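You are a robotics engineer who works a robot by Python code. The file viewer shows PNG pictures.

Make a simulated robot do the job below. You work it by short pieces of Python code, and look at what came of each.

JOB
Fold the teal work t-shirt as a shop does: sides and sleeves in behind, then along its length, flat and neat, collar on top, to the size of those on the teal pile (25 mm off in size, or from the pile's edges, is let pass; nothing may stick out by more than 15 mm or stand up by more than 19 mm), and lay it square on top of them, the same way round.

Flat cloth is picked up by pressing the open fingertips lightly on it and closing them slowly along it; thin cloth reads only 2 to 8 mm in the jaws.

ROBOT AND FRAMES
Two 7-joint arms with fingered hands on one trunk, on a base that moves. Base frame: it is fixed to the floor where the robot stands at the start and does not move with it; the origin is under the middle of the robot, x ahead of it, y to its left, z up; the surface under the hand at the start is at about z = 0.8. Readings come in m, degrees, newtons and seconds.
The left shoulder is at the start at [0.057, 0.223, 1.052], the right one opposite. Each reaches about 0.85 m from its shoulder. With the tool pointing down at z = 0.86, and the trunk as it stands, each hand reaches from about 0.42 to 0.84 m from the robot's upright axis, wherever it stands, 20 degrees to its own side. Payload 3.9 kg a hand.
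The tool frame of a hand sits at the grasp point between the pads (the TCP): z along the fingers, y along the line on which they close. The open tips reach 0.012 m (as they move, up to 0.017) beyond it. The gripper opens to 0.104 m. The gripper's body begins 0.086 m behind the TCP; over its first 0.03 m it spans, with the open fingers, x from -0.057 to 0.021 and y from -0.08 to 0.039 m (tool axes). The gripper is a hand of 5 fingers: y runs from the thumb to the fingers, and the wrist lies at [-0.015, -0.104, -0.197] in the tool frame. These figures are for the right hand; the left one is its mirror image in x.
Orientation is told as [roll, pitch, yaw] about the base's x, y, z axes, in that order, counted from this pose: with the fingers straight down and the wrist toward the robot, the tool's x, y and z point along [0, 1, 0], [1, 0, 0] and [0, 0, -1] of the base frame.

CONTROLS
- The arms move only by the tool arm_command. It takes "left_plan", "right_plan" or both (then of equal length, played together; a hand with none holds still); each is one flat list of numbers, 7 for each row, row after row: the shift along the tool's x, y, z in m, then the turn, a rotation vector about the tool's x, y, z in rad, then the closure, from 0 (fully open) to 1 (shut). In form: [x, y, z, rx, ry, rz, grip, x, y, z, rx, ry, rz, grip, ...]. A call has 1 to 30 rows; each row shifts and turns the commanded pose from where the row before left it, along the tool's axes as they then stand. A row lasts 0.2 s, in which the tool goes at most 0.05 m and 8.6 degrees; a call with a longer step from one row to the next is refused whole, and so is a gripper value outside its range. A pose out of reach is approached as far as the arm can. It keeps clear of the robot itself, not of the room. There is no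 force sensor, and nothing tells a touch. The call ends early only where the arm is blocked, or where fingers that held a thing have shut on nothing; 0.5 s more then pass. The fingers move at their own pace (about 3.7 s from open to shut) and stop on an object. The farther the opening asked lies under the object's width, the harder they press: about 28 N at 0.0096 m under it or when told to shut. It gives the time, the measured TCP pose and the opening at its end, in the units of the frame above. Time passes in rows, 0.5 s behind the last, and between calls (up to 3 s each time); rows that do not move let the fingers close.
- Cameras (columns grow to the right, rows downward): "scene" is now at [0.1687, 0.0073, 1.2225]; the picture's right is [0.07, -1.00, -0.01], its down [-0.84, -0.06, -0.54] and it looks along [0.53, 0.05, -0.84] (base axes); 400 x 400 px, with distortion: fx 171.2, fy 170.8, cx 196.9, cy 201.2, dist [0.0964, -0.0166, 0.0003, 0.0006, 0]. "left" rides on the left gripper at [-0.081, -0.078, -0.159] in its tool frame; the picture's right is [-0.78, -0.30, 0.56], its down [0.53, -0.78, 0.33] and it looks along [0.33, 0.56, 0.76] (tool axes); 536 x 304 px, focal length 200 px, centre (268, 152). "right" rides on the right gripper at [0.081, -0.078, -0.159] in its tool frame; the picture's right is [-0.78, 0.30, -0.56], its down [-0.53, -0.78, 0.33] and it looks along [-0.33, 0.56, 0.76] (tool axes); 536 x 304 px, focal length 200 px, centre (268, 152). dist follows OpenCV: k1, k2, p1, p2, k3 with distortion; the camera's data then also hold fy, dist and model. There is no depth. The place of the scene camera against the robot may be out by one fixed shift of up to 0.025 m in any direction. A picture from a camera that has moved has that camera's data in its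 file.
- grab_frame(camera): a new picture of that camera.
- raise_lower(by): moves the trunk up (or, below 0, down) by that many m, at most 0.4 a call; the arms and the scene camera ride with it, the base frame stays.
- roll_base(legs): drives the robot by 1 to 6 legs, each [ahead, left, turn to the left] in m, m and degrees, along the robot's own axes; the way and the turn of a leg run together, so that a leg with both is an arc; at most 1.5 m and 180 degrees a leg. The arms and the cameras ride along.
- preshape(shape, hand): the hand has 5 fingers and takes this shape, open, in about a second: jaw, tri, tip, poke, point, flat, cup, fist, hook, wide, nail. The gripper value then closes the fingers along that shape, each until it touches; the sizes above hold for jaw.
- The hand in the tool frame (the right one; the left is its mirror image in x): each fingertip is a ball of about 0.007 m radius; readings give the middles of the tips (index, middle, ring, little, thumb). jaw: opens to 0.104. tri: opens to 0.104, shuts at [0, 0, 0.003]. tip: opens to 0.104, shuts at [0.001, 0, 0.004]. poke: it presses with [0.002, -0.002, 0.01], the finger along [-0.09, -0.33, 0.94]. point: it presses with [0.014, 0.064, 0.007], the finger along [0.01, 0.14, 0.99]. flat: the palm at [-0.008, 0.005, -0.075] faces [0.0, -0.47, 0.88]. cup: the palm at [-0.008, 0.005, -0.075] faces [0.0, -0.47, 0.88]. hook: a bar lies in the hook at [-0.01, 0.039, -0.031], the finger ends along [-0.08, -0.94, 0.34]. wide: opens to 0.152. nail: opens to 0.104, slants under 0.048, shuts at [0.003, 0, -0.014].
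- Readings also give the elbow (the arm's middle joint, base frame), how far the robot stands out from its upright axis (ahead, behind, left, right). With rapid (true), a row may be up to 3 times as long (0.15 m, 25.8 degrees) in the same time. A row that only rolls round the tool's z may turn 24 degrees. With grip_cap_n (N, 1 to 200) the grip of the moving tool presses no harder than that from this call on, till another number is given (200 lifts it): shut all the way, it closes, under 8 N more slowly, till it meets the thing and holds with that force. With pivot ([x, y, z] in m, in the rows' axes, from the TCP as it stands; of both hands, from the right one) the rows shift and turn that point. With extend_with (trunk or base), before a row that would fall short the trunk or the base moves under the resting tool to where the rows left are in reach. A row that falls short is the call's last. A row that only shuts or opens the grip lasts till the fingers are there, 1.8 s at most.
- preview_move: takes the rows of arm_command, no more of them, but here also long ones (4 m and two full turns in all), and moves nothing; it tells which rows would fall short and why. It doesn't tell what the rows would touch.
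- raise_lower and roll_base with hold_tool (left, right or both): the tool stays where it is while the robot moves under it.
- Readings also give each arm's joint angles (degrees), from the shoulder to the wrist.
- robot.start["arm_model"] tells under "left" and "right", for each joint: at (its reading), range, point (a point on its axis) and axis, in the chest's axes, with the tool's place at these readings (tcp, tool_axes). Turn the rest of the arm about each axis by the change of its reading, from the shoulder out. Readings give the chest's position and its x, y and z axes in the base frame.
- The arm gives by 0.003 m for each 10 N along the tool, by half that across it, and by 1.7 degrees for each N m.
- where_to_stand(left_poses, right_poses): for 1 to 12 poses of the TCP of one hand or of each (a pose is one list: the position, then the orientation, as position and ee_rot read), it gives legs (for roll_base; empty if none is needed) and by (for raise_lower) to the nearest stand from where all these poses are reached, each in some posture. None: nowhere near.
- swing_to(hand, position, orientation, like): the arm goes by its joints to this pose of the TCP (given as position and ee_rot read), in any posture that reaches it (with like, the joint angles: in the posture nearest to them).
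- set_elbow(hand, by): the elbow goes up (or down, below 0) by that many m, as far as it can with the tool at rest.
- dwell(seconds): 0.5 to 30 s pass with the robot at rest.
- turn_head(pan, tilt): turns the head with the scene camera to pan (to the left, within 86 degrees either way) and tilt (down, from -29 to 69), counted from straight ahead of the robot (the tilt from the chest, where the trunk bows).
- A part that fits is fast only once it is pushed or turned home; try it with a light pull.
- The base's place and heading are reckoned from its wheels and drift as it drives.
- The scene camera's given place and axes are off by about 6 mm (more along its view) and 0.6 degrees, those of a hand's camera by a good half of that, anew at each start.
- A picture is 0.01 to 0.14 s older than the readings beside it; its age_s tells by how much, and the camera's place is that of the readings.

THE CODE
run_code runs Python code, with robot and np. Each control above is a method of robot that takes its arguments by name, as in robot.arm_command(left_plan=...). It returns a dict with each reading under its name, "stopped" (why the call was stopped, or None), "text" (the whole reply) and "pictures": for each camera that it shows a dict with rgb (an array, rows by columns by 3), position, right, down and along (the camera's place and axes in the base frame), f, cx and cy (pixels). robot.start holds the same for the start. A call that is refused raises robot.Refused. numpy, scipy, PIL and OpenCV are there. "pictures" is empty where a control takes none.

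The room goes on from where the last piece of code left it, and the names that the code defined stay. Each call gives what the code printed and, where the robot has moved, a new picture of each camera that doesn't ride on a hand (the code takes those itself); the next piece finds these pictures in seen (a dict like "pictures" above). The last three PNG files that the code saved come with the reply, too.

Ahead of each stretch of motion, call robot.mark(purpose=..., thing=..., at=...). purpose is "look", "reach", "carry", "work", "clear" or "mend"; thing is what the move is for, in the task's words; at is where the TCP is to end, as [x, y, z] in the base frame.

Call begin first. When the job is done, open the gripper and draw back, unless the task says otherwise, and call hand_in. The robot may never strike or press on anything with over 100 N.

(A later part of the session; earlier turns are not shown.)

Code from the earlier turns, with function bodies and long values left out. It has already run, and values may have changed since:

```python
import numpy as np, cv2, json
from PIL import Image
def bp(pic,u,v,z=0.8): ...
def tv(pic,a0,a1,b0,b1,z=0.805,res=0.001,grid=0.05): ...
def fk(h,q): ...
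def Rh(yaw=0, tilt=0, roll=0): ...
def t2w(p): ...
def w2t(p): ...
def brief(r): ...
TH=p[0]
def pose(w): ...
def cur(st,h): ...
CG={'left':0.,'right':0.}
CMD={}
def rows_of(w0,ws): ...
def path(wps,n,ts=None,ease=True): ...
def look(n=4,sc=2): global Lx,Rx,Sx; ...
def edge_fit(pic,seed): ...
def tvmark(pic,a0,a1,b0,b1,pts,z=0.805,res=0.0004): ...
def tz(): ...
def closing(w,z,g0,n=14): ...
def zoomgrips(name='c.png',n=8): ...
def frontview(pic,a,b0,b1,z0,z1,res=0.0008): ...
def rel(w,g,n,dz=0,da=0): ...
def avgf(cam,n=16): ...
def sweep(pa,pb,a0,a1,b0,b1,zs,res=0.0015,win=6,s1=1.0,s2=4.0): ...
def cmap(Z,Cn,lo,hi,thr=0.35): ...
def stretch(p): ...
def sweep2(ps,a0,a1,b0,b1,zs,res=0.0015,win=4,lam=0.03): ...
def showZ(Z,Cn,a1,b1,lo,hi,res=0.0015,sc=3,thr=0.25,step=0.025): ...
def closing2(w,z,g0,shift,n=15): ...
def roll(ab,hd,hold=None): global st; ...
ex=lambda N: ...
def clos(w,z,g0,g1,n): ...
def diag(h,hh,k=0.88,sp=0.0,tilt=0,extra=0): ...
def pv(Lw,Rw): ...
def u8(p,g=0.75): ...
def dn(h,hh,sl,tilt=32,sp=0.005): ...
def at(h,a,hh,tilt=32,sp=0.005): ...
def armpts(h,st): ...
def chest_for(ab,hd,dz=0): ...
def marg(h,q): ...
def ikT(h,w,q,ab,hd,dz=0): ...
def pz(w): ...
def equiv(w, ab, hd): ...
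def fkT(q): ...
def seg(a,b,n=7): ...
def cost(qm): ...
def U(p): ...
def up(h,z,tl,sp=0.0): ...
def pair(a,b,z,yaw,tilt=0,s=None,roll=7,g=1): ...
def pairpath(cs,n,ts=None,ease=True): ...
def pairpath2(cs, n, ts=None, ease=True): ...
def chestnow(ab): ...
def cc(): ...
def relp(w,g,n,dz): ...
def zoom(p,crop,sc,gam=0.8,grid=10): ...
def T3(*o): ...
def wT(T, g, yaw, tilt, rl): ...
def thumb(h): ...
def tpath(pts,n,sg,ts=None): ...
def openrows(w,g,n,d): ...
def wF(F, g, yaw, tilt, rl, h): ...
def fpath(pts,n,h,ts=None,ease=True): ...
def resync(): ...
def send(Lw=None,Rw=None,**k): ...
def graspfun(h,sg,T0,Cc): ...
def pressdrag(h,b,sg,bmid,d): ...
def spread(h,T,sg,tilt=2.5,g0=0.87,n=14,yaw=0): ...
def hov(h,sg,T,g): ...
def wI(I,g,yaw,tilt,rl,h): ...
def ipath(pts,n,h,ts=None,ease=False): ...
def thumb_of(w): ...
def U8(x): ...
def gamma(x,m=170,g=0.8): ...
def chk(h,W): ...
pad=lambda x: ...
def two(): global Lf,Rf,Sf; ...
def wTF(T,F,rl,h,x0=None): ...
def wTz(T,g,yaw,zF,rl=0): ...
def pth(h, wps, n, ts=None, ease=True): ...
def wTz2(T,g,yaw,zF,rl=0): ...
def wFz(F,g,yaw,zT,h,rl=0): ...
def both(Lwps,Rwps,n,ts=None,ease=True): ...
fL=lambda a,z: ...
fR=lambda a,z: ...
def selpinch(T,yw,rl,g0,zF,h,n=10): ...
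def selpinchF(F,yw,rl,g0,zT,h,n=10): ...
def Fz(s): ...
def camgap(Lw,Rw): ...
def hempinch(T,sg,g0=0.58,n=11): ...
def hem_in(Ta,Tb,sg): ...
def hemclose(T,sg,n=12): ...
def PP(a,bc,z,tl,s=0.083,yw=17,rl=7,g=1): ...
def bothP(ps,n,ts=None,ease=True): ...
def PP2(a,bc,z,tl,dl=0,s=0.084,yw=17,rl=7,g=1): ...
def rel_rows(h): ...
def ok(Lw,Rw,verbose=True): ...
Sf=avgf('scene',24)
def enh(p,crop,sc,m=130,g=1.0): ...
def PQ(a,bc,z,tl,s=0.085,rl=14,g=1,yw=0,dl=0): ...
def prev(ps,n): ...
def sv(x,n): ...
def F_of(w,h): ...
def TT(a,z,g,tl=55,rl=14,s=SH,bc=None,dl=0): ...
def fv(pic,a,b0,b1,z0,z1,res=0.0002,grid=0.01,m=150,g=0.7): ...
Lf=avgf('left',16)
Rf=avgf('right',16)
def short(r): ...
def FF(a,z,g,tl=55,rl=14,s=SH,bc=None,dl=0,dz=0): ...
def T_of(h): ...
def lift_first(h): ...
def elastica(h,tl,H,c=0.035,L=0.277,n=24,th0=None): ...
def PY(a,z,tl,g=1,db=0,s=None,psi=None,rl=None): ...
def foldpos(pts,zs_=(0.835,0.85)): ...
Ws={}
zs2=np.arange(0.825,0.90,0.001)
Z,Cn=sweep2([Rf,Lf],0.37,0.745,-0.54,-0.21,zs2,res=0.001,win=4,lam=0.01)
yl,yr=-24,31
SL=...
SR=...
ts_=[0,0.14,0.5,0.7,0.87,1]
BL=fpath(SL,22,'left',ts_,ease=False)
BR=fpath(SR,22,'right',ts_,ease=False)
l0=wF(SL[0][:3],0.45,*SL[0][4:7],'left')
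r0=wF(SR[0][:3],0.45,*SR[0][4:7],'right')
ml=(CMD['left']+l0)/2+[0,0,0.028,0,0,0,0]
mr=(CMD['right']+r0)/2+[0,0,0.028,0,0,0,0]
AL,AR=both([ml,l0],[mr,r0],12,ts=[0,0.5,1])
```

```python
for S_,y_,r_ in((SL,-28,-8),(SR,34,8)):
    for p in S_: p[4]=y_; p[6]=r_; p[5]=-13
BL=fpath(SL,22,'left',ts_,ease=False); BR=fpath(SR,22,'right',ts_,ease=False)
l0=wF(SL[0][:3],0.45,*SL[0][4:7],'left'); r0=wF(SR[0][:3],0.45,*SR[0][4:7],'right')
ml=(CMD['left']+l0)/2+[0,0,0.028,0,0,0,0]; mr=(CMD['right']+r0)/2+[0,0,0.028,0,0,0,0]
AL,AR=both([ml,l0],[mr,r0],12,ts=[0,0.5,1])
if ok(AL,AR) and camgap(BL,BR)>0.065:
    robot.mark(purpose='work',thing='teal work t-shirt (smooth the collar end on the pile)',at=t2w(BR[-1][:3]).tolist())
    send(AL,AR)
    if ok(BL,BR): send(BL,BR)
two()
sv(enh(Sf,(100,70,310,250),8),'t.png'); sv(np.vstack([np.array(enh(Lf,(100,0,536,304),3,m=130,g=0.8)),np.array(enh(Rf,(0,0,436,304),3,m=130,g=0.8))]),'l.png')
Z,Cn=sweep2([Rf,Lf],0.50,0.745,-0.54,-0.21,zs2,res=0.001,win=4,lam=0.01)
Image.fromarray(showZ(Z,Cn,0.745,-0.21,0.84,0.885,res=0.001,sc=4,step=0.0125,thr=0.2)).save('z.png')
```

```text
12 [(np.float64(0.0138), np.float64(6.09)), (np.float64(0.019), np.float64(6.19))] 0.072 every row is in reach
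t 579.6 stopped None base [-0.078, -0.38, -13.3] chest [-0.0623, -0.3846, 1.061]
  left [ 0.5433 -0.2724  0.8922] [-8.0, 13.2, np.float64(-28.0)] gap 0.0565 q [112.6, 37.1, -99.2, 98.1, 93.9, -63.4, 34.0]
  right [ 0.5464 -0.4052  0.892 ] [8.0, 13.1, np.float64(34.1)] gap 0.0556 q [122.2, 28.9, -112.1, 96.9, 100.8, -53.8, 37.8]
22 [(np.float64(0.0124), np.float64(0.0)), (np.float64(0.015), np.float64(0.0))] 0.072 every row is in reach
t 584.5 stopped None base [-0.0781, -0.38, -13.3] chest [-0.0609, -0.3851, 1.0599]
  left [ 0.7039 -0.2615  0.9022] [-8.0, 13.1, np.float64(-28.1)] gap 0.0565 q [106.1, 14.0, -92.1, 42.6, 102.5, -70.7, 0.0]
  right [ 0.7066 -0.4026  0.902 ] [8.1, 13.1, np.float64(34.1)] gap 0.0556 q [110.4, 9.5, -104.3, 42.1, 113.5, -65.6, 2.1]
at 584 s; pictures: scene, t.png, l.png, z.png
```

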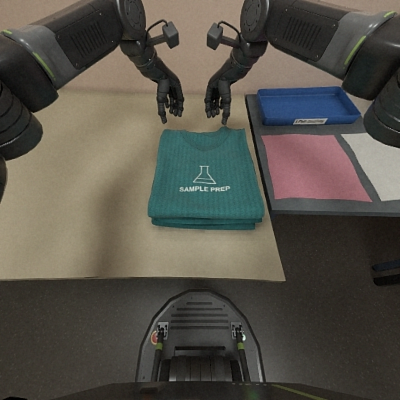

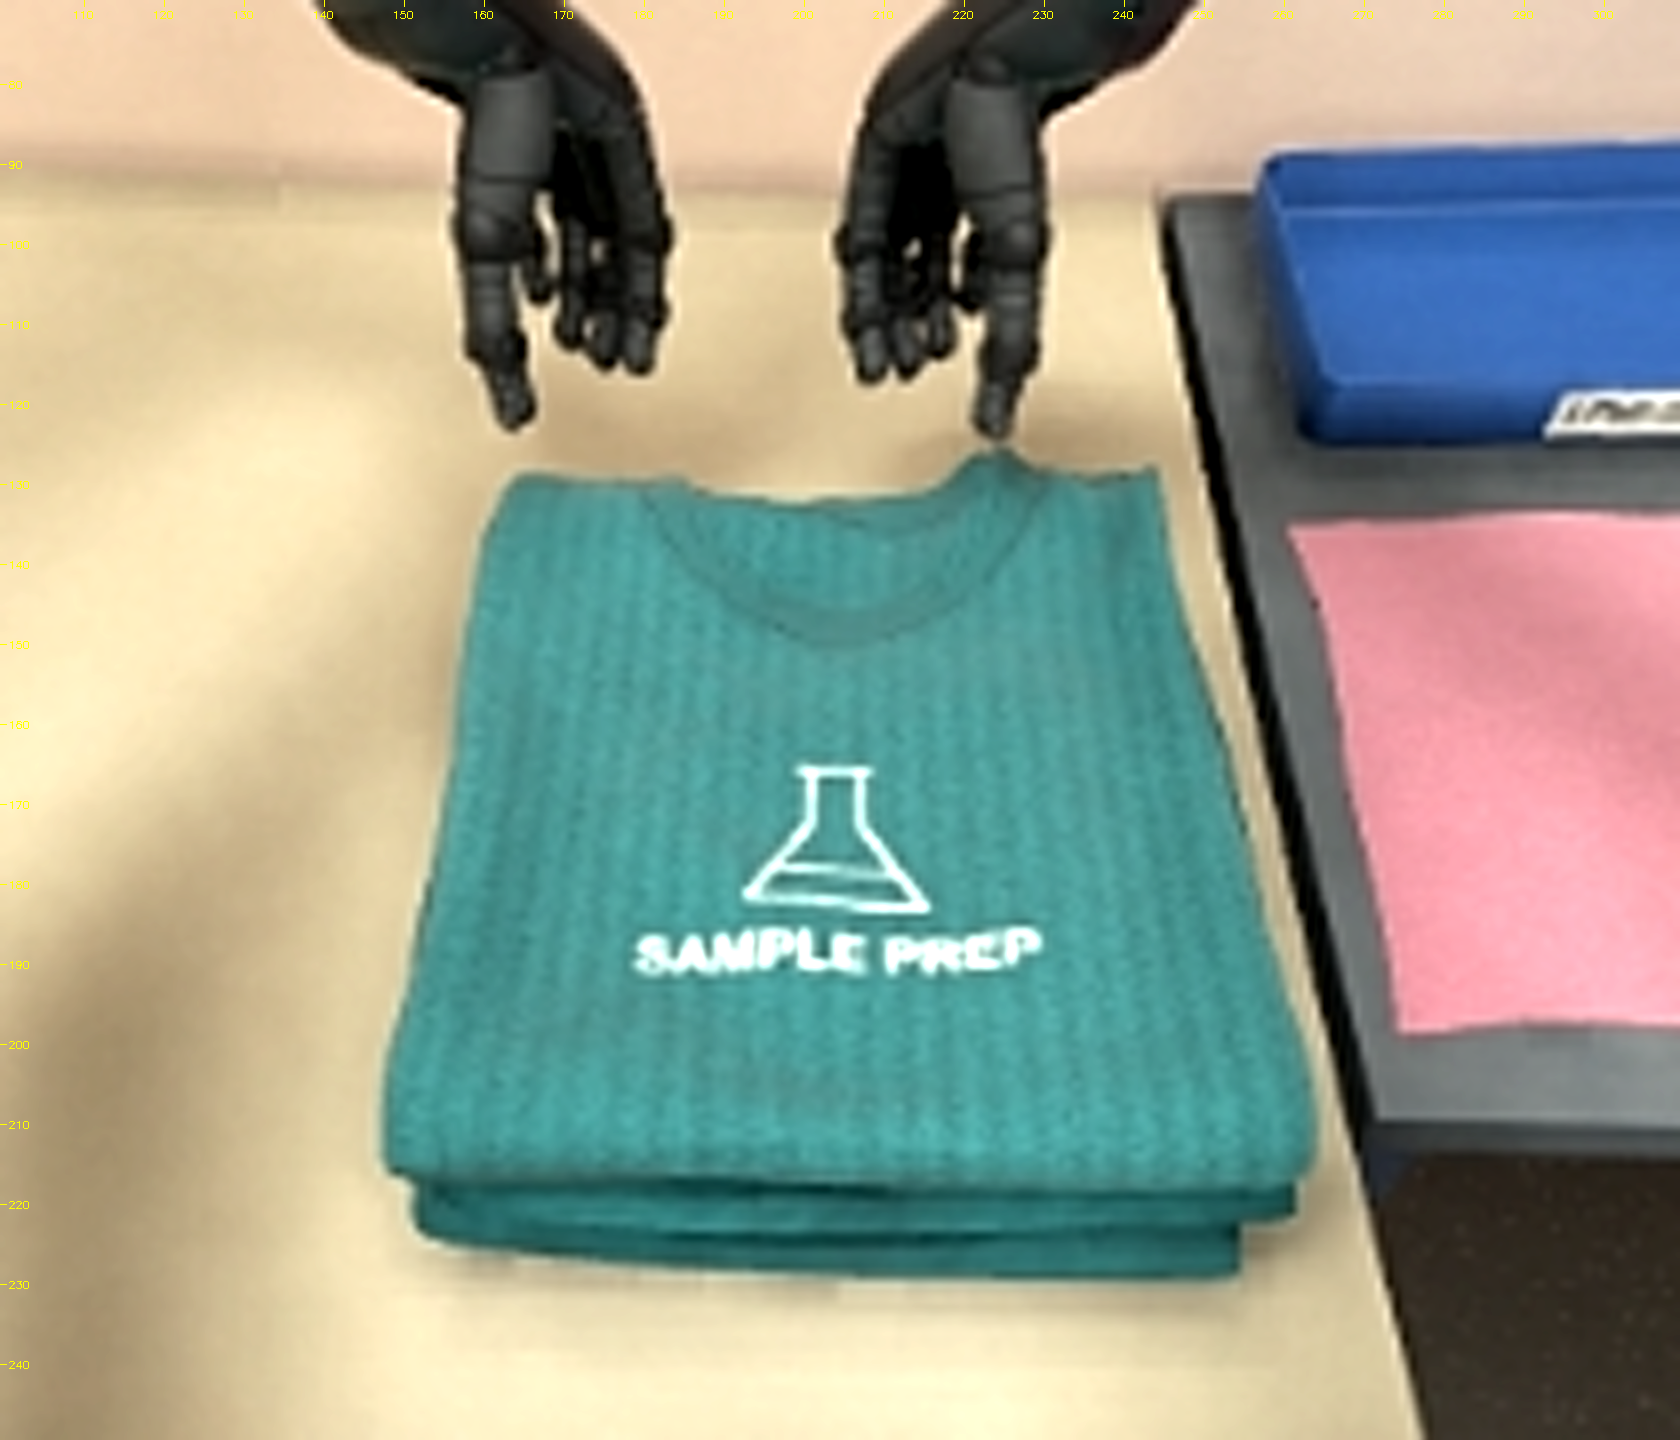

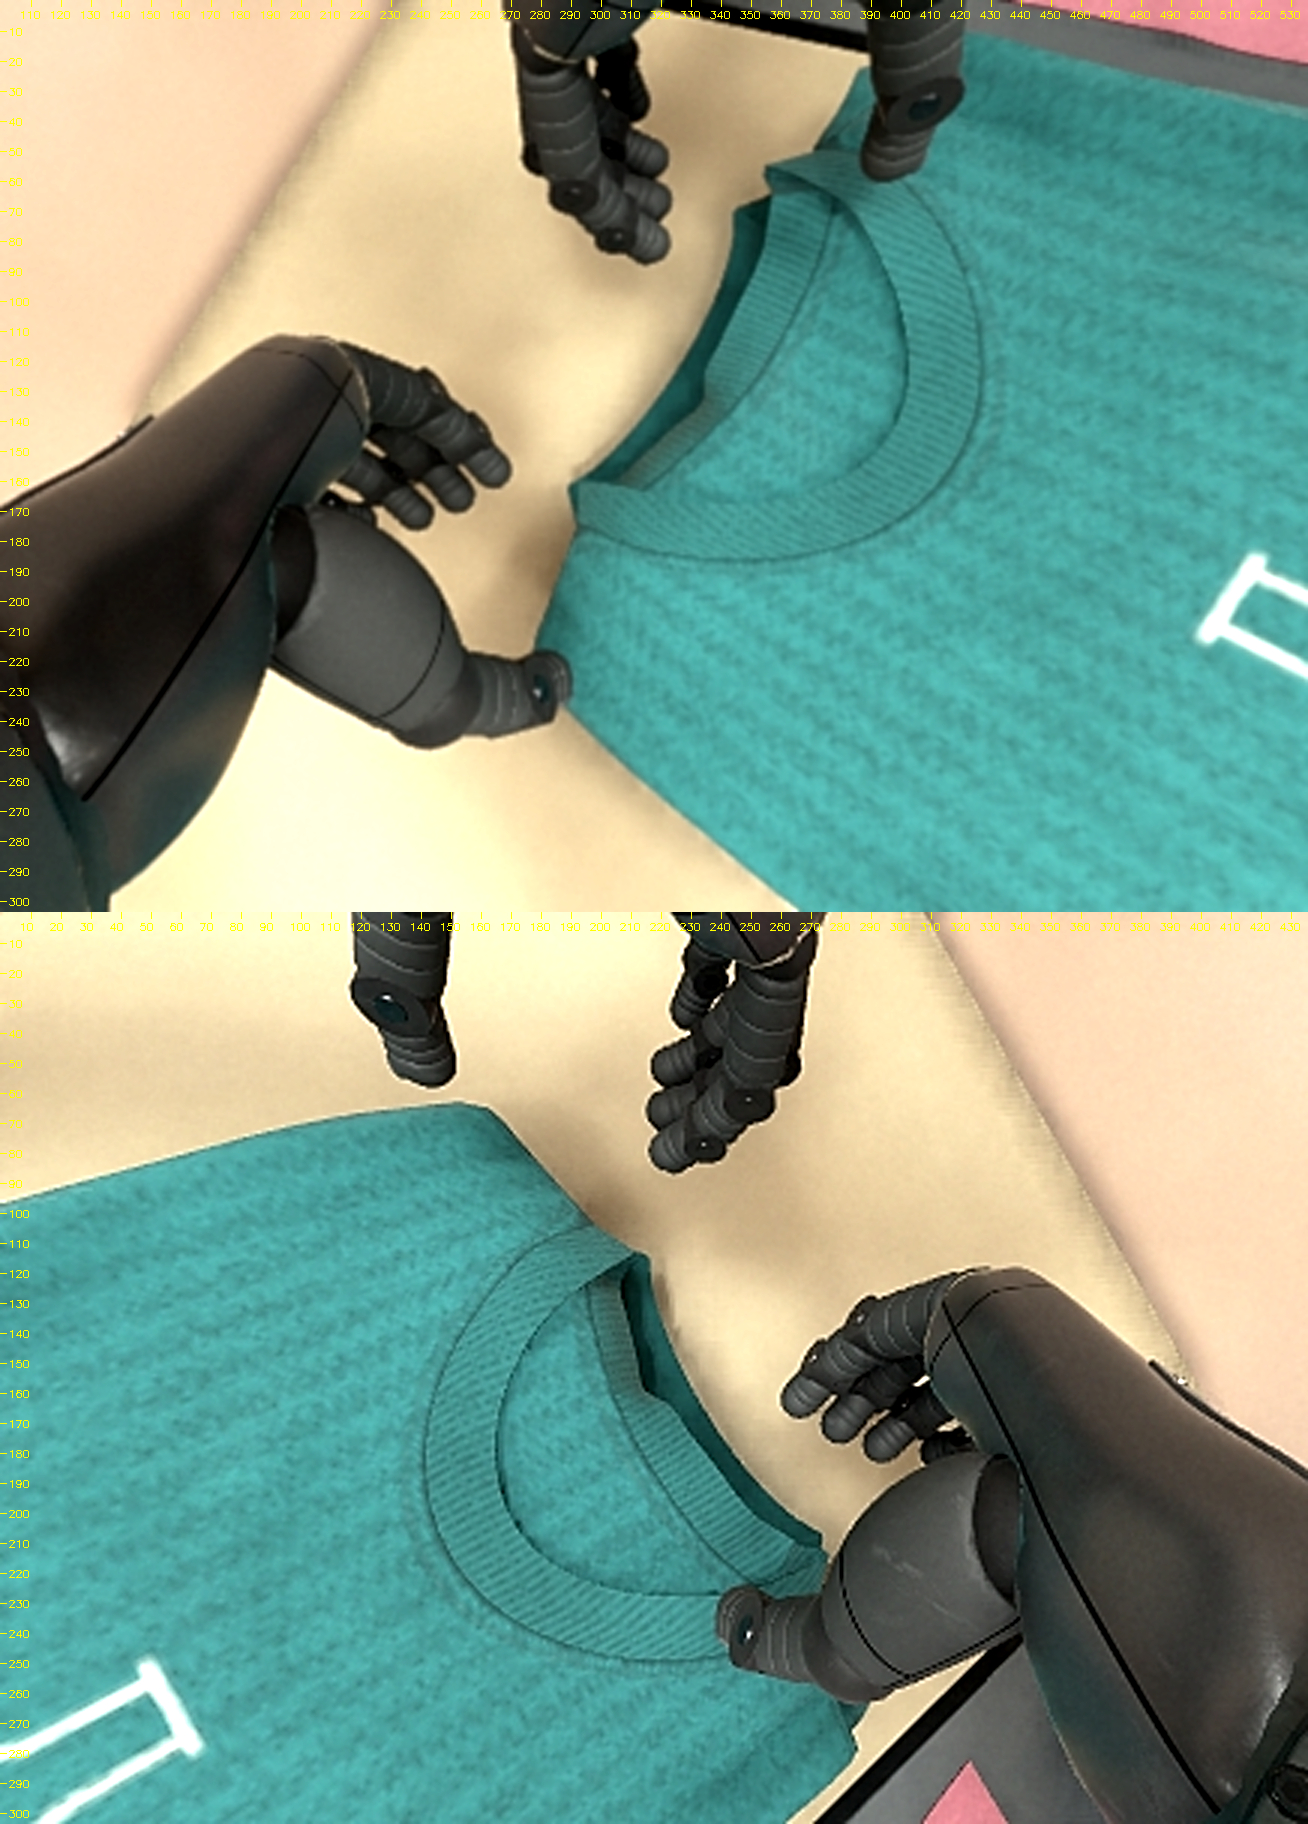

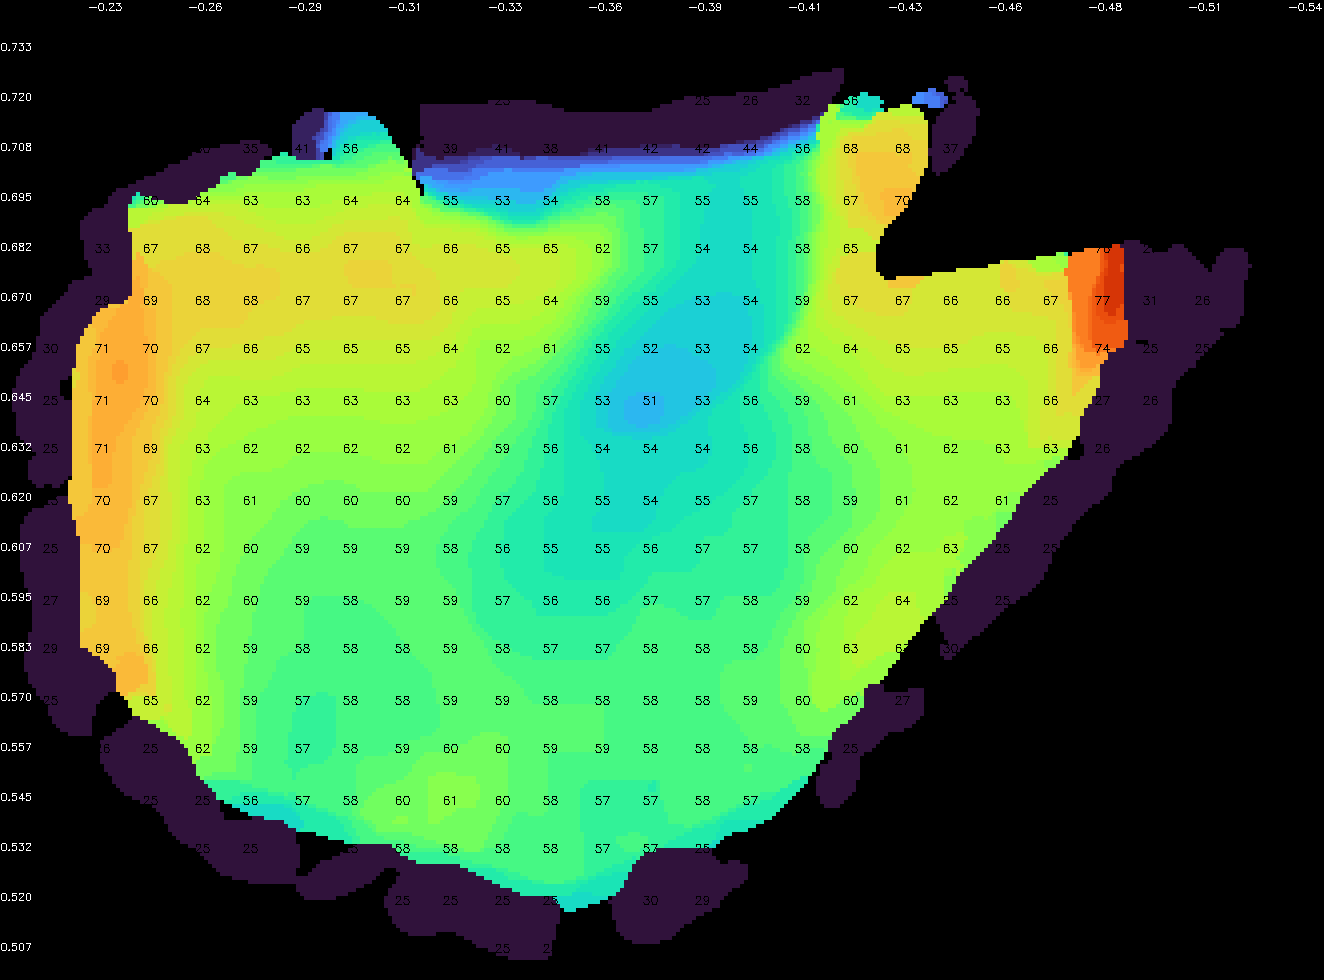

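```python
hl=[0.612,-0.243,0.925,-4,25,-2,0]; hr=[0.622,-0.490,0.925,10,25,2,0]
AL,AR=both([[0.665,-0.245,0.925,-16,4,-5,0.3],hl[:6]+[0.3]],[[0.67,-0.45,0.925,22,4,5,0.3],hr[:6]+[0.3]],11,ts=[0,0.45,1])
print(min(thumb_of(w)[2] for w in np.vstack([AL,AR])))
if ok(AL,AR):
    robot.mark(purpose='reach',thing='teal work t-shirt (side edges, to pat them flat)',at=t2w([0.622,-0.49,0.795]).tolist())
    send(AL,AR)
    for h in('left','right'):
        st=robot.preshape(shape='flat',hand=h); CMD[h][6]=0; CG[h]=0
    brief(st); tz()
two()
sv(enh(Sf,(0,0,400,300),4),'t.png'); sv(np.vstack([np.array(enh(Lf,(0,0,536,304),2.8,m=130,g=0.8)),np.array(enh(Rf,(0,0,536,304),2.8,m=130,g=0.8))]),'l.png')
print(w2t(Lf['position']),w2t(Rf['position']))
```

```text
0.903971359956662
11 [(np.float64(0.0116), np.float64(5.47)), (np.float64(0.0152), np.float64(5.47))] 0.09 every row is in reach
t 587.3 stopped None base [-0.0781, -0.38, -13.3] chest [-0.0622, -0.3849, 1.0596]
  left [ 0.6112 -0.243   0.925 ] [-1.9, -25.1, np.float64(-4.1)] gap 0.0735 q [111.9, 43.6, -103.8, 116.9, 32.7, -62.1, 86.9]
  right [ 0.6225 -0.4895  0.9245] [2.0, -24.9, np.float64(10.0)] gap 0.0735 q [123.7, 44.0, -118.4, 117.9, 33.0, -55.1, 94.5]
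t 589.1 stopped None base [-0.078, -0.38, -13.3] chest [-0.0622, -0.385, 1.0596]
  left [ 0.6112 -0.2431  0.925 ] [-1.9, -25.1, np.float64(-4.2)] gap 0.096 q [111.9, 43.6, -103.8, 116.9, 32.8, -62.1, 86.8]
  right [ 0.6222 -0.4897  0.9245] [2.0, -24.9, np.float64(10.0)] gap 0.096 q [123.7, 44.0, -118.4, 117.9, 33.1, -55.1, 94.4]
left [[0.6859, -0.2587, 0.9883], [0.6994, -0.2374, 0.9879], [0.6916, -0.2146, 0.987], [0.6691, -0.1906, 0.9867], [0.6389, -0.2843, 0.9929]]
right [[0.6946, -0.4658, 0.9855], [0.7101, -0.4863, 0.9819], [0.7052, -0.5086, 0.983], [0.6847, -0.535, 0.9827], [0.6426, -0.4413, 0.9889]]
[ 0.46780668 -0.308726    1.03630499] [ 0.48023069 -0.44058269  1.038103  ]
at 589 s; pictures: scene, t.png, l.png
```

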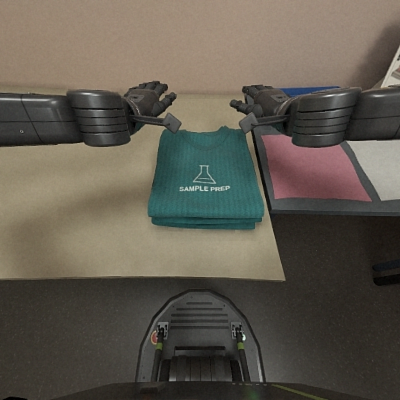

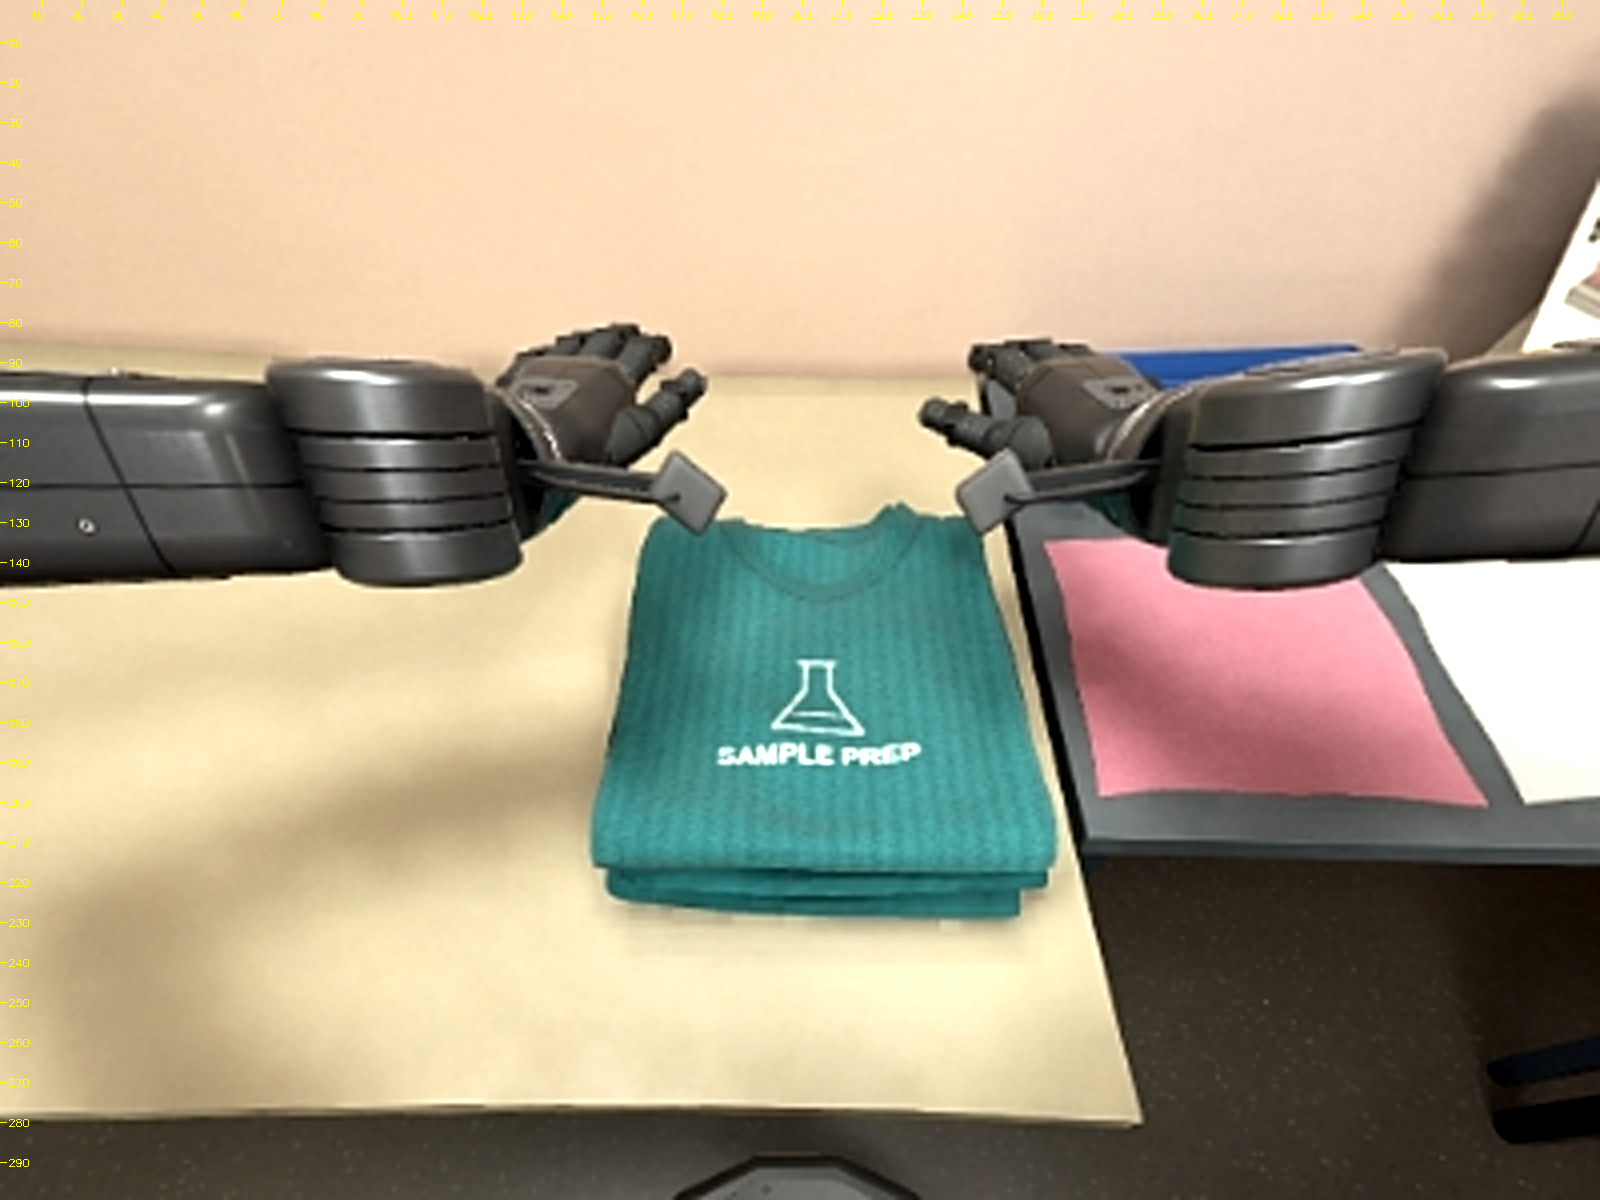

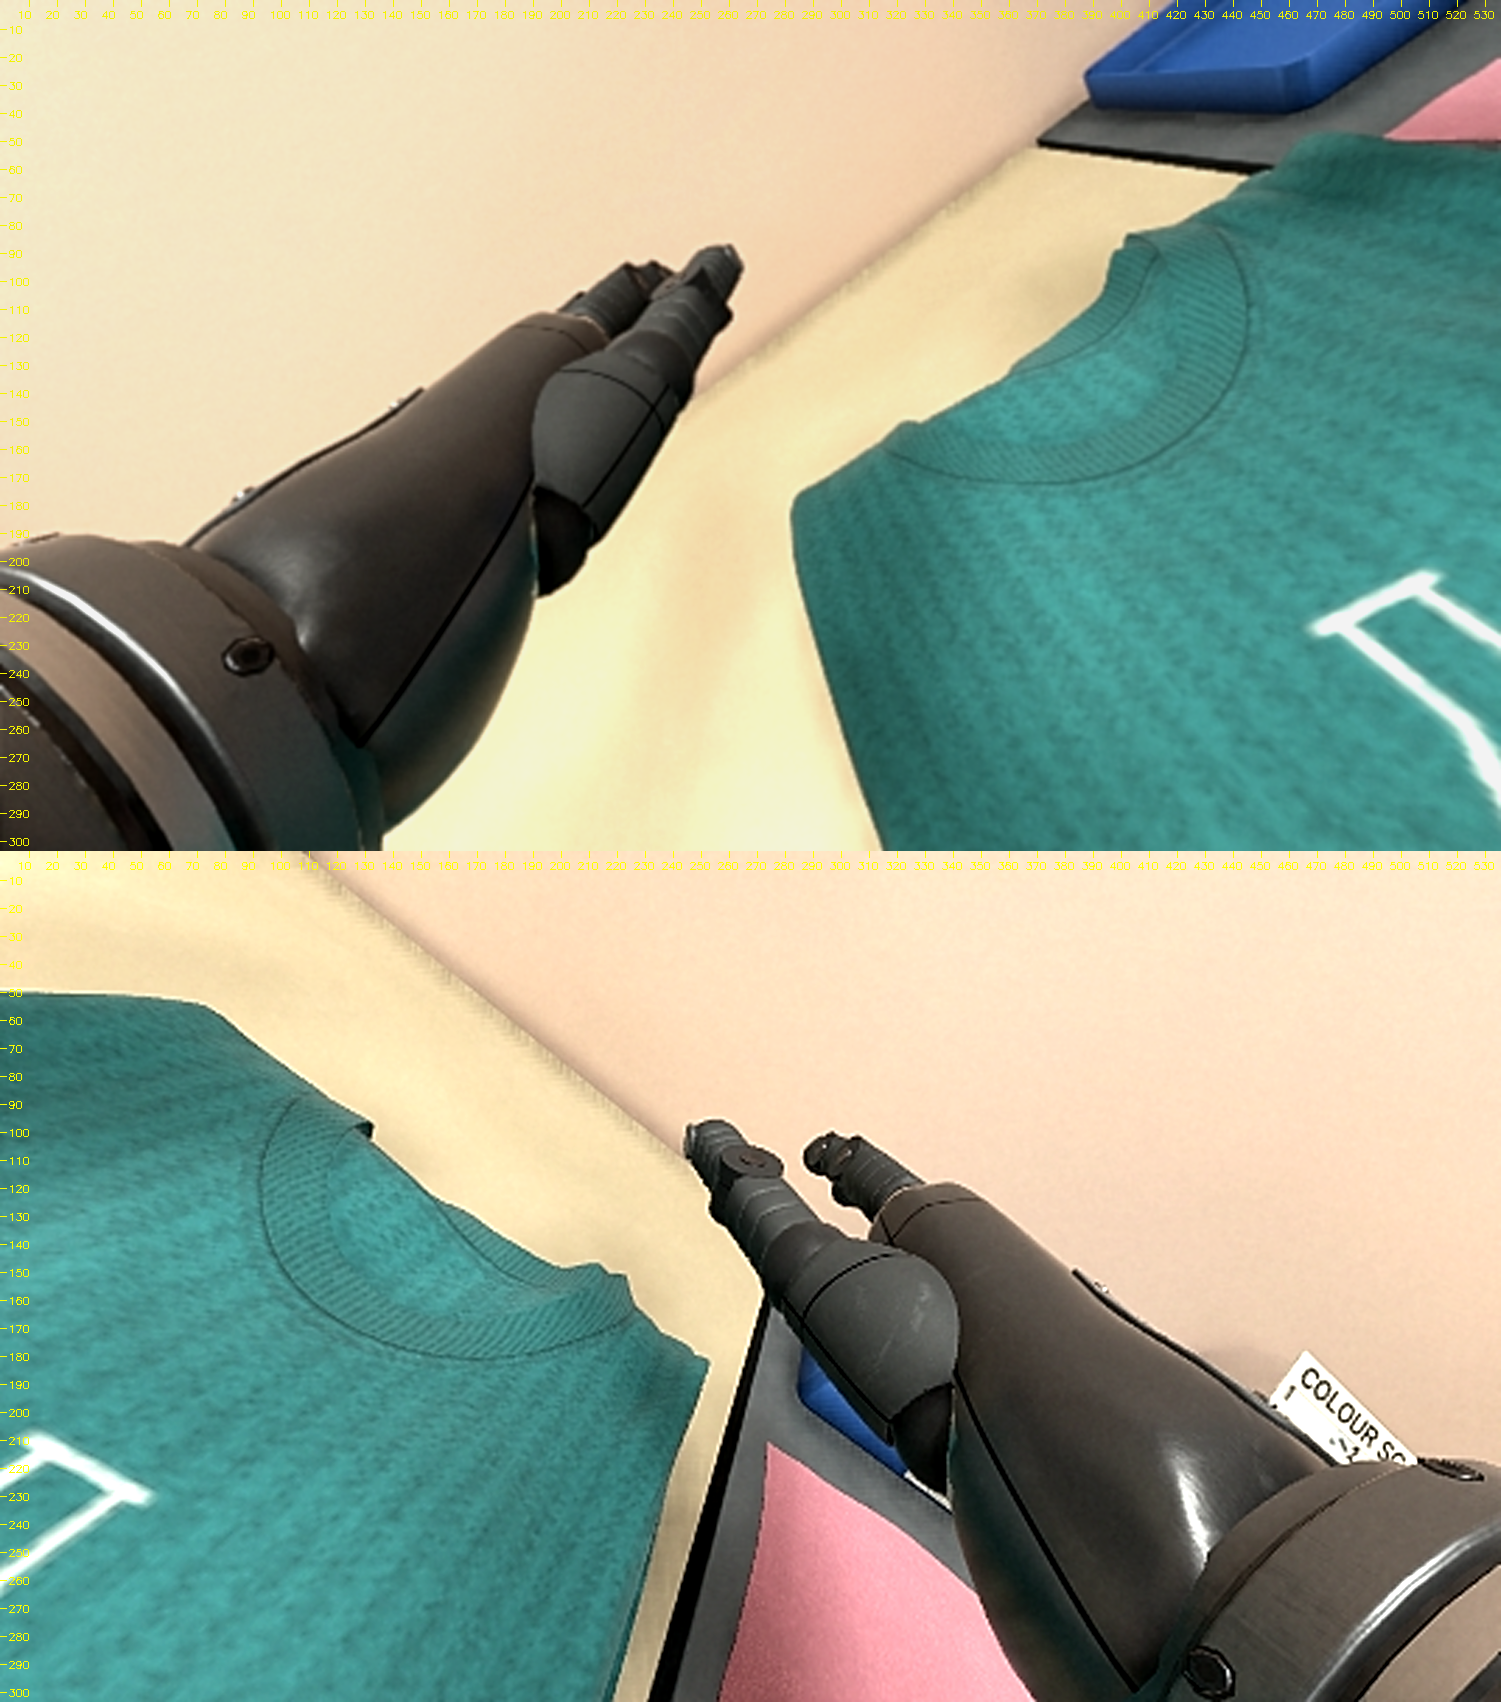

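```python
print('elbows',w2t(np.array(st['left_elbow'])).round(3),w2t(np.array(st['right_elbow'])).round(3))
tcp=np.array(CMD['left'][:3]); Rm=Rh(*CMD['left'][3:6]); o=w2t(Lf['position'])
for u,v in((205,203),(191,213),(187,240),(170,275),(140,296),(136,260),(136,300),(240,150)):
    d=w2t(bp(Lf,u,v,0.5))-o if True else 0
    ol=Rm.T@(o-tcp); dl=Rm.T@d; out=[]
    for x in(-0.02,0,0.02):
        t=(x-ol[0])/dl[0]; p=o+t*d; out.append((round(p[0]-tcp[0],3),round(p[2]-tcp[2],3)))
    print(u,v,[(float(a),float(b)) for a,b in out])
x,y,hd=st['robot x, y, heading']; ab=w2t(np.array([x,y,0]))[:2]
for h,w in(('left',[0.625,-0.243,0.79,-5,26,-2]),('right',[0.63,-0.48,0.79,22,26,2])):
    q,e,el=ikT(h,w,np.array(st[h+'_joint angles'],float),ab,hd-TH); print(h,q.round(),round(e,2),el.round(3))
```

```text
elbows [0.306 0.063 1.103] [ 0.336 -0.809  1.147]
205 203 [(-0.079, 0.073), (-0.058, 0.061), (-0.037, 0.048)]
191 213 [(-0.087, 0.078), (-0.069, 0.067), (-0.05, 0.056)]
187 240 [(-0.098, 0.076), (-0.083, 0.064), (-0.067, 0.053)]
170 275 [(-0.11, 0.078), (-0.098, 0.067), (-0.087, 0.056)]
140 296 [(-0.117, 0.084), (-0.108, 0.075), (-0.098, 0.066)]
136 260 [(-0.109, 0.089), (-0.098, 0.081), (-0.087, 0.074)]
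136 300 [(-0.118, 0.084), (-0.109, 0.075), (-0.1, 0.067)]
240 150 [(-0.021, 0.058), (0.019, 0.041), (0.06, 0.023)]
left [ 83.  42. -93. 109.   9. -58.  86.] 0.0 [0.309 0.058 0.976]
right [  90.   49. -103.  110.    9.  -41.   86.] 0.01 [ 0.34  -0.826  1.011]
at 589 s; pictures: none, as the robot has not moved
```

```python
pl_=[0.628,-0.246,0.793,-5,26,-2,0]; pr_=[0.631,-0.478,0.796,22,26,2,0]
AL,AR=both([pl_[:2]+[0.83]+pl_[3:],pl_],[pr_[:2]+[0.833]+pr_[3:],pr_],16,ts=[0,0.52,1])
if ok(AL,AR):
    robot.mark(purpose='work',thing='teal work t-shirt (pat the side edges and shoulders flat)',at=t2w(pr_[:3]).tolist())
    send(AL,AR); tz()
two()
sv(enh(Sf,(60,70,340,260),6),'t.png'); sv(np.vstack([np.array(enh(Lf,(0,0,536,304),2.8,m=130,g=0.8)),np.array(enh(Rf,(0,0,536,304),2.8,m=130,g=0.8))]),'l.png')
```

```text
16 [(np.float64(0.0142), np.float64(0.24)), (np.float64(0.0137), np.float64(2.0))] 0.133 every row is in reach
t 592.7 stopped None base [-0.078, -0.38, -13.3] chest [-0.0623, -0.3851, 1.0598]
  left [ 0.6272 -0.2464  0.7928] [-2.3, -25.8, np.float64(-4.9)] gap 0.096 q [94.8, 40.1, -108.4, 108.7, 9.9, -56.2, 97.8]
  right [ 0.6308 -0.4784  0.7956] [1.8, -26.0, np.float64(22.0)] gap 0.096 q [103.2, 44.6, -118.9, 109.4, 5.7, -40.2, 100.4]
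left [[0.7009, -0.2627, 0.8571], [0.7147, -0.2416, 0.8566], [0.7073, -0.2186, 0.8556], [0.6851, -0.1943, 0.8548], [0.6546, -0.2865, 0.8614]]
right [[0.6964, -0.4398, 0.8609], [0.7161, -0.4561, 0.858], [0.7154, -0.4802, 0.8591], [0.7011, -0.5113, 0.8597], [0.6437, -0.432, 0.8641]]
at 593 s; pictures: scene, t.png, l.png
```

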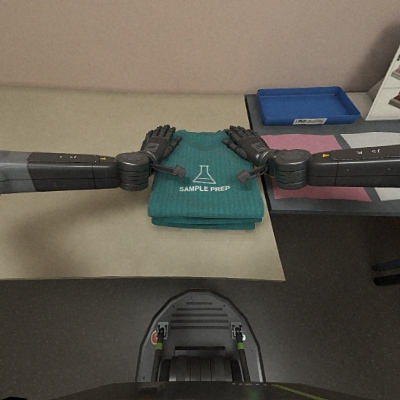

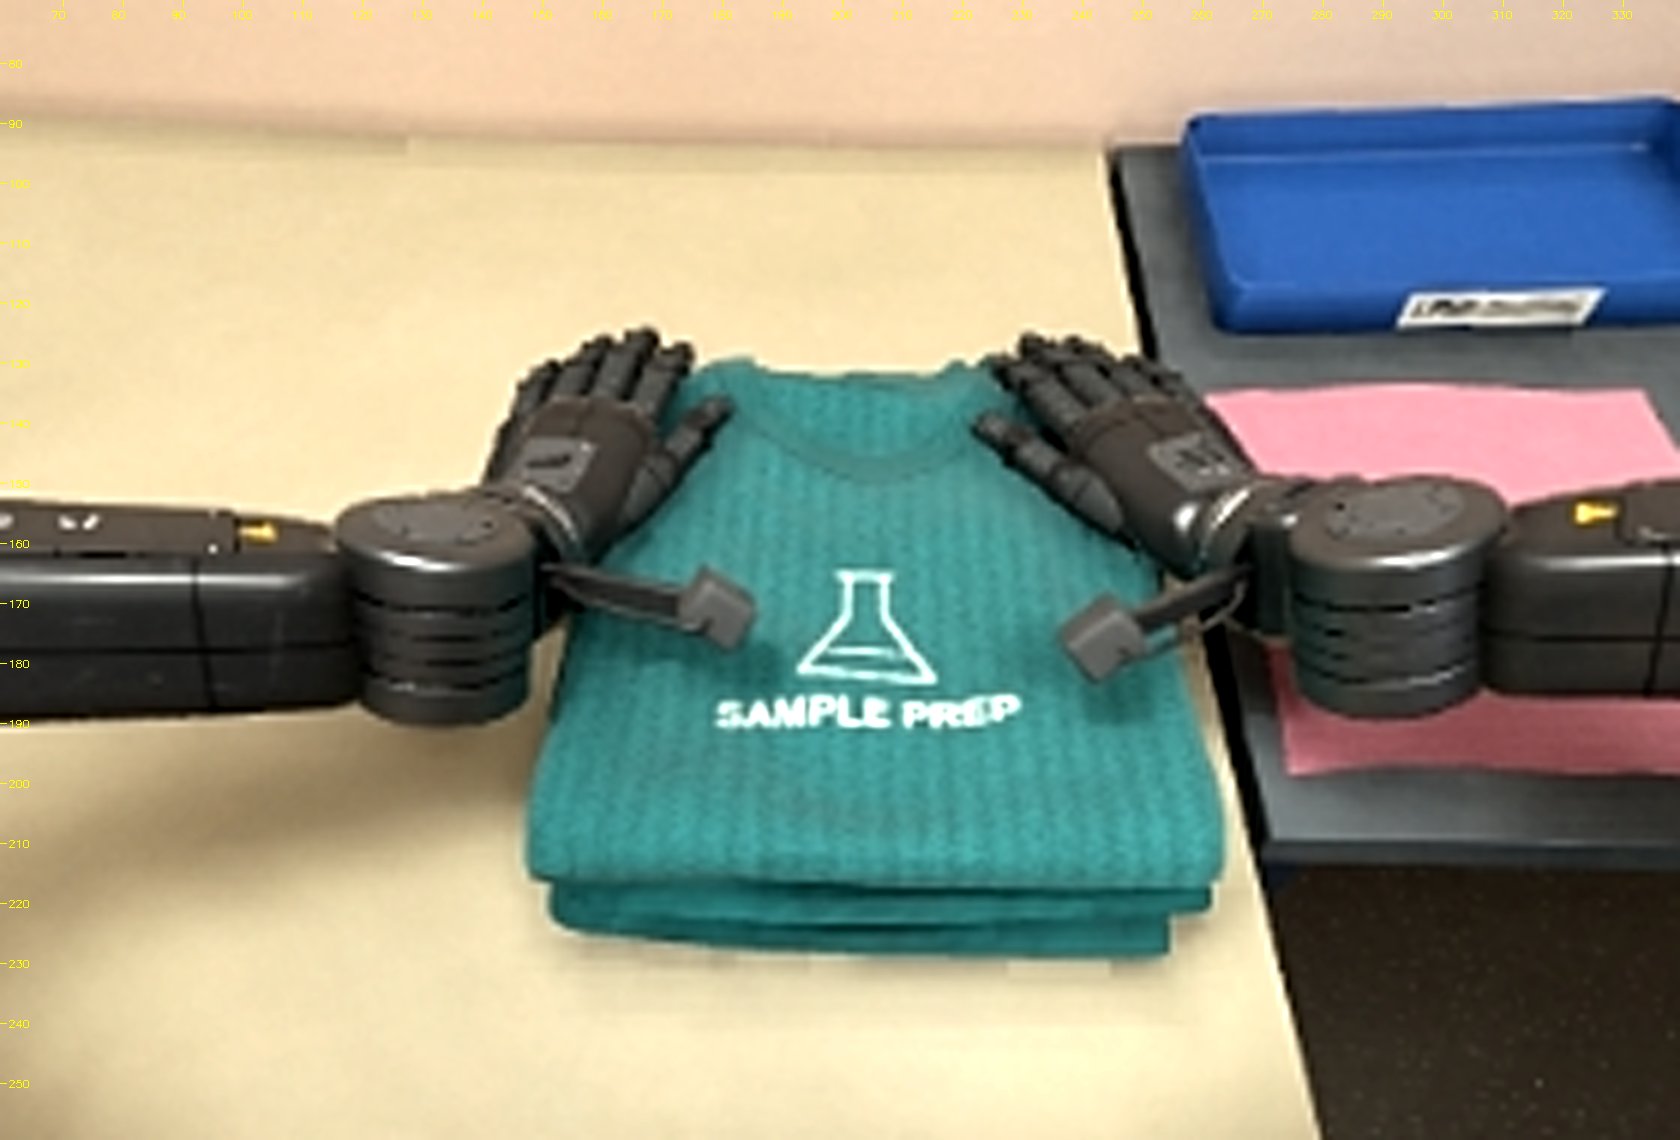

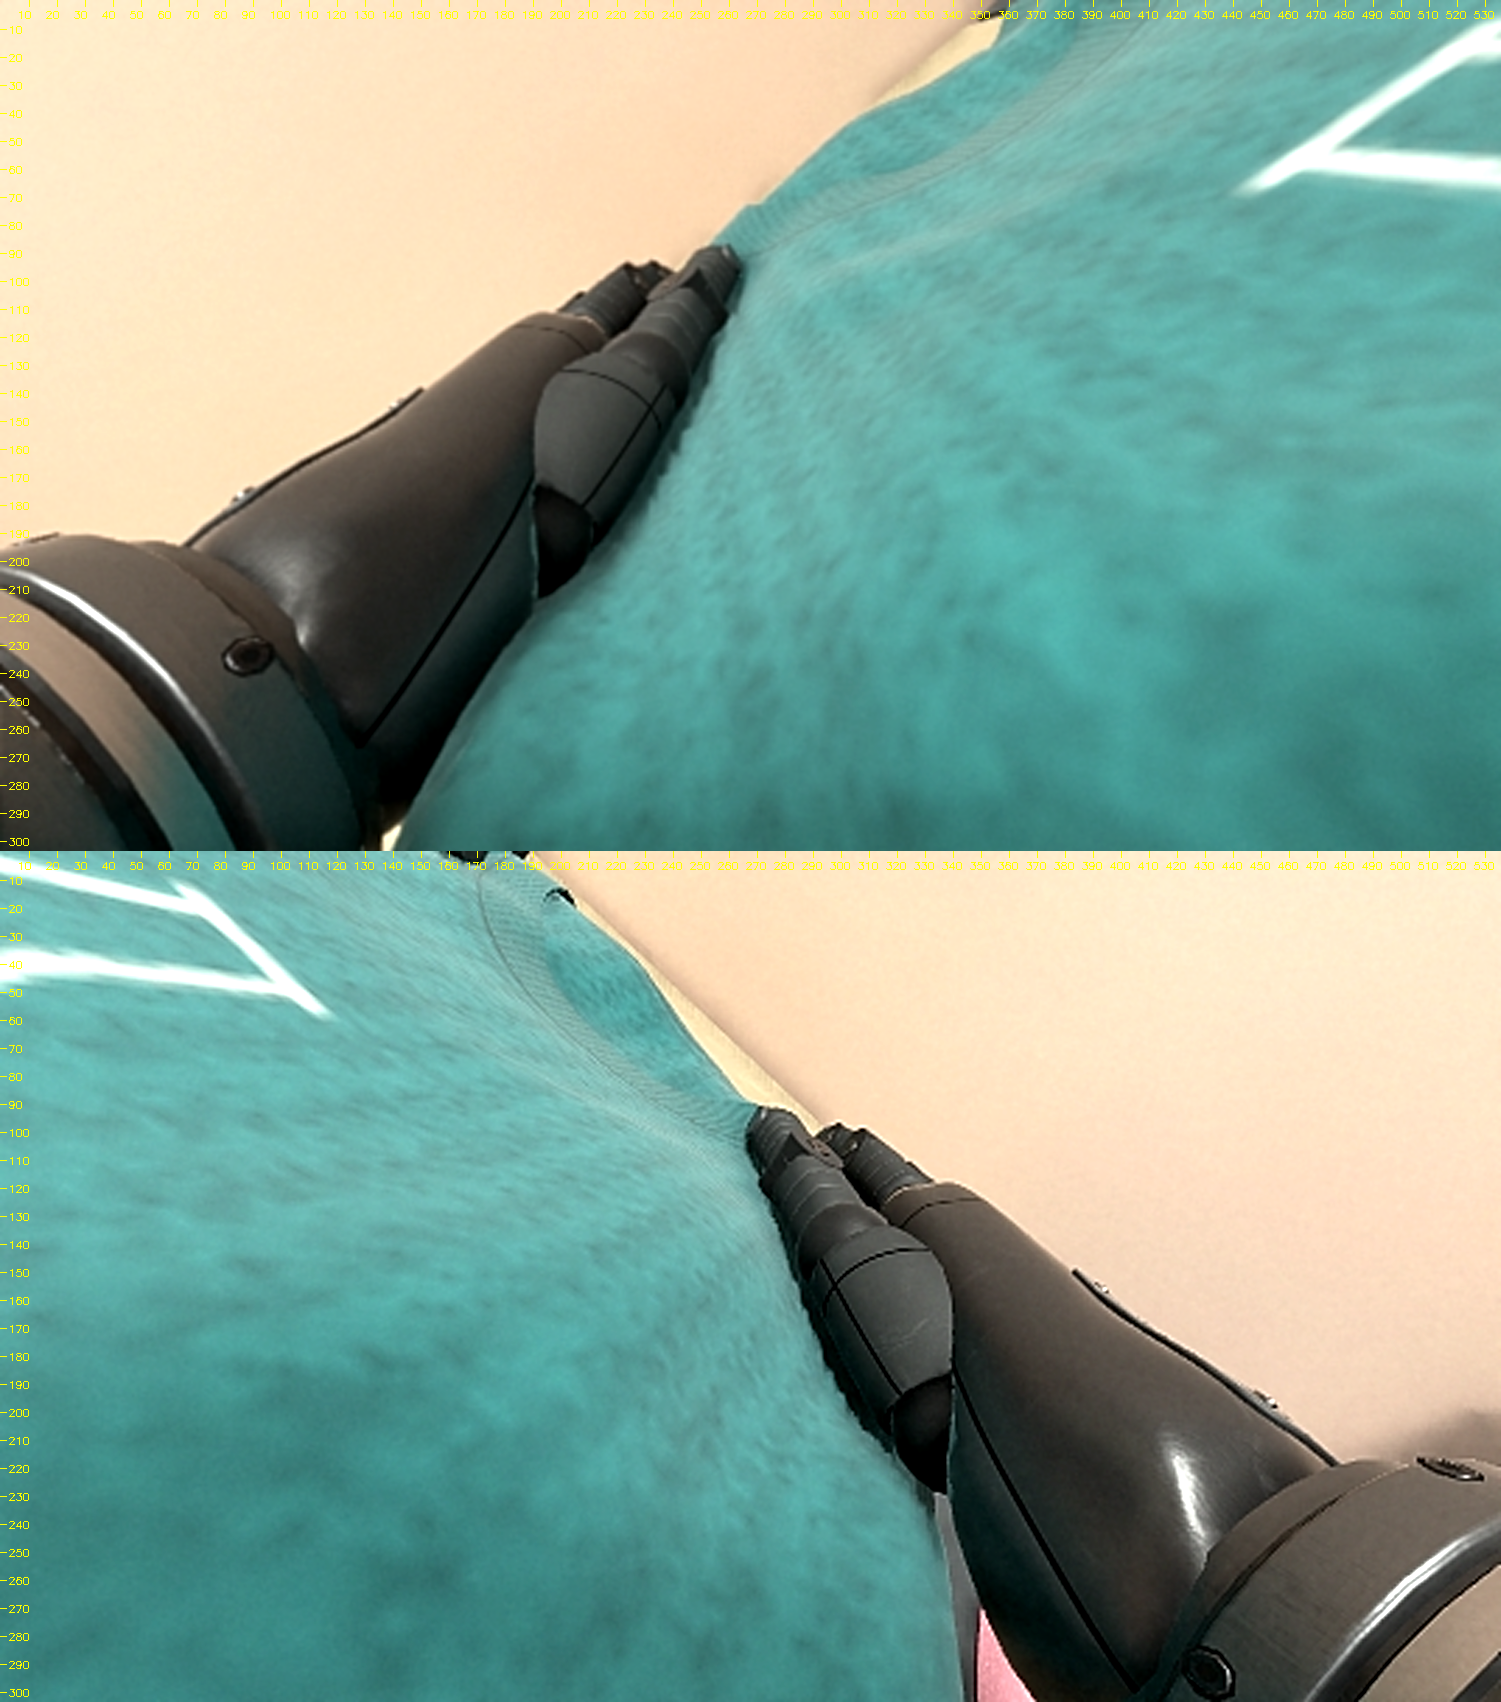

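```python
pl2=np.array(pl_)+[0,0,-0.007,0,0,0,0]; pr2=np.array(pr_)+[0,0,-0.008,0,0,0,0]
AL,AR=both([pl2],[pr2],4); AL=np.vstack([AL]+[AL[-1:]]*4); AR=np.vstack([AR]+[AR[-1:]]*4)
if ok(AL,AR): send(AL,AR); tz(); print(pl2,pr2)
Sf=avgf('scene',8); sv(enh(Sf,(60,70,340,260),6),'t.png')
```

```text
8 [(np.float64(0.0022), np.float64(0.0)), (np.float64(0.0025), np.float64(0.0))] 0.152 every row is in reach
t 594.5 stopped None base [-0.078, -0.38, -13.3] chest [-0.0629, -0.3848, 1.0599]
  left [ 0.6272 -0.2464  0.7882] [-2.5, -25.9, np.float64(-4.8)] gap 0.096 q [94.0, 40.0, -108.2, 108.2, 9.0, -55.9, 98.2]
  right [ 0.6314 -0.4786  0.7893] [2.1, -26.1, np.float64(21.7)] gap 0.096 q [101.8, 44.5, -118.4, 108.7, 4.4, -40.1, 101.0]
left [[0.7008, -0.2625, 0.8526], [0.7146, -0.2414, 0.8522], [0.7072, -0.2184, 0.851], [0.685, -0.1941, 0.8501], [0.6545, -0.2863, 0.8569]]
right [[0.6972, -0.4406, 0.8548], [0.7167, -0.4569, 0.8518], [0.716, -0.4815, 0.8537], [0.7016, -0.5121, 0.8532], [0.6438, -0.4322, 0.8575]]
[ 0.628 -0.246  0.786 -5.    26.    -2.     0.   ] [ 0.631 -0.478  0.788 22.    26.     2.     0.   ]
at 595 s; pictures: scene, t.png
```

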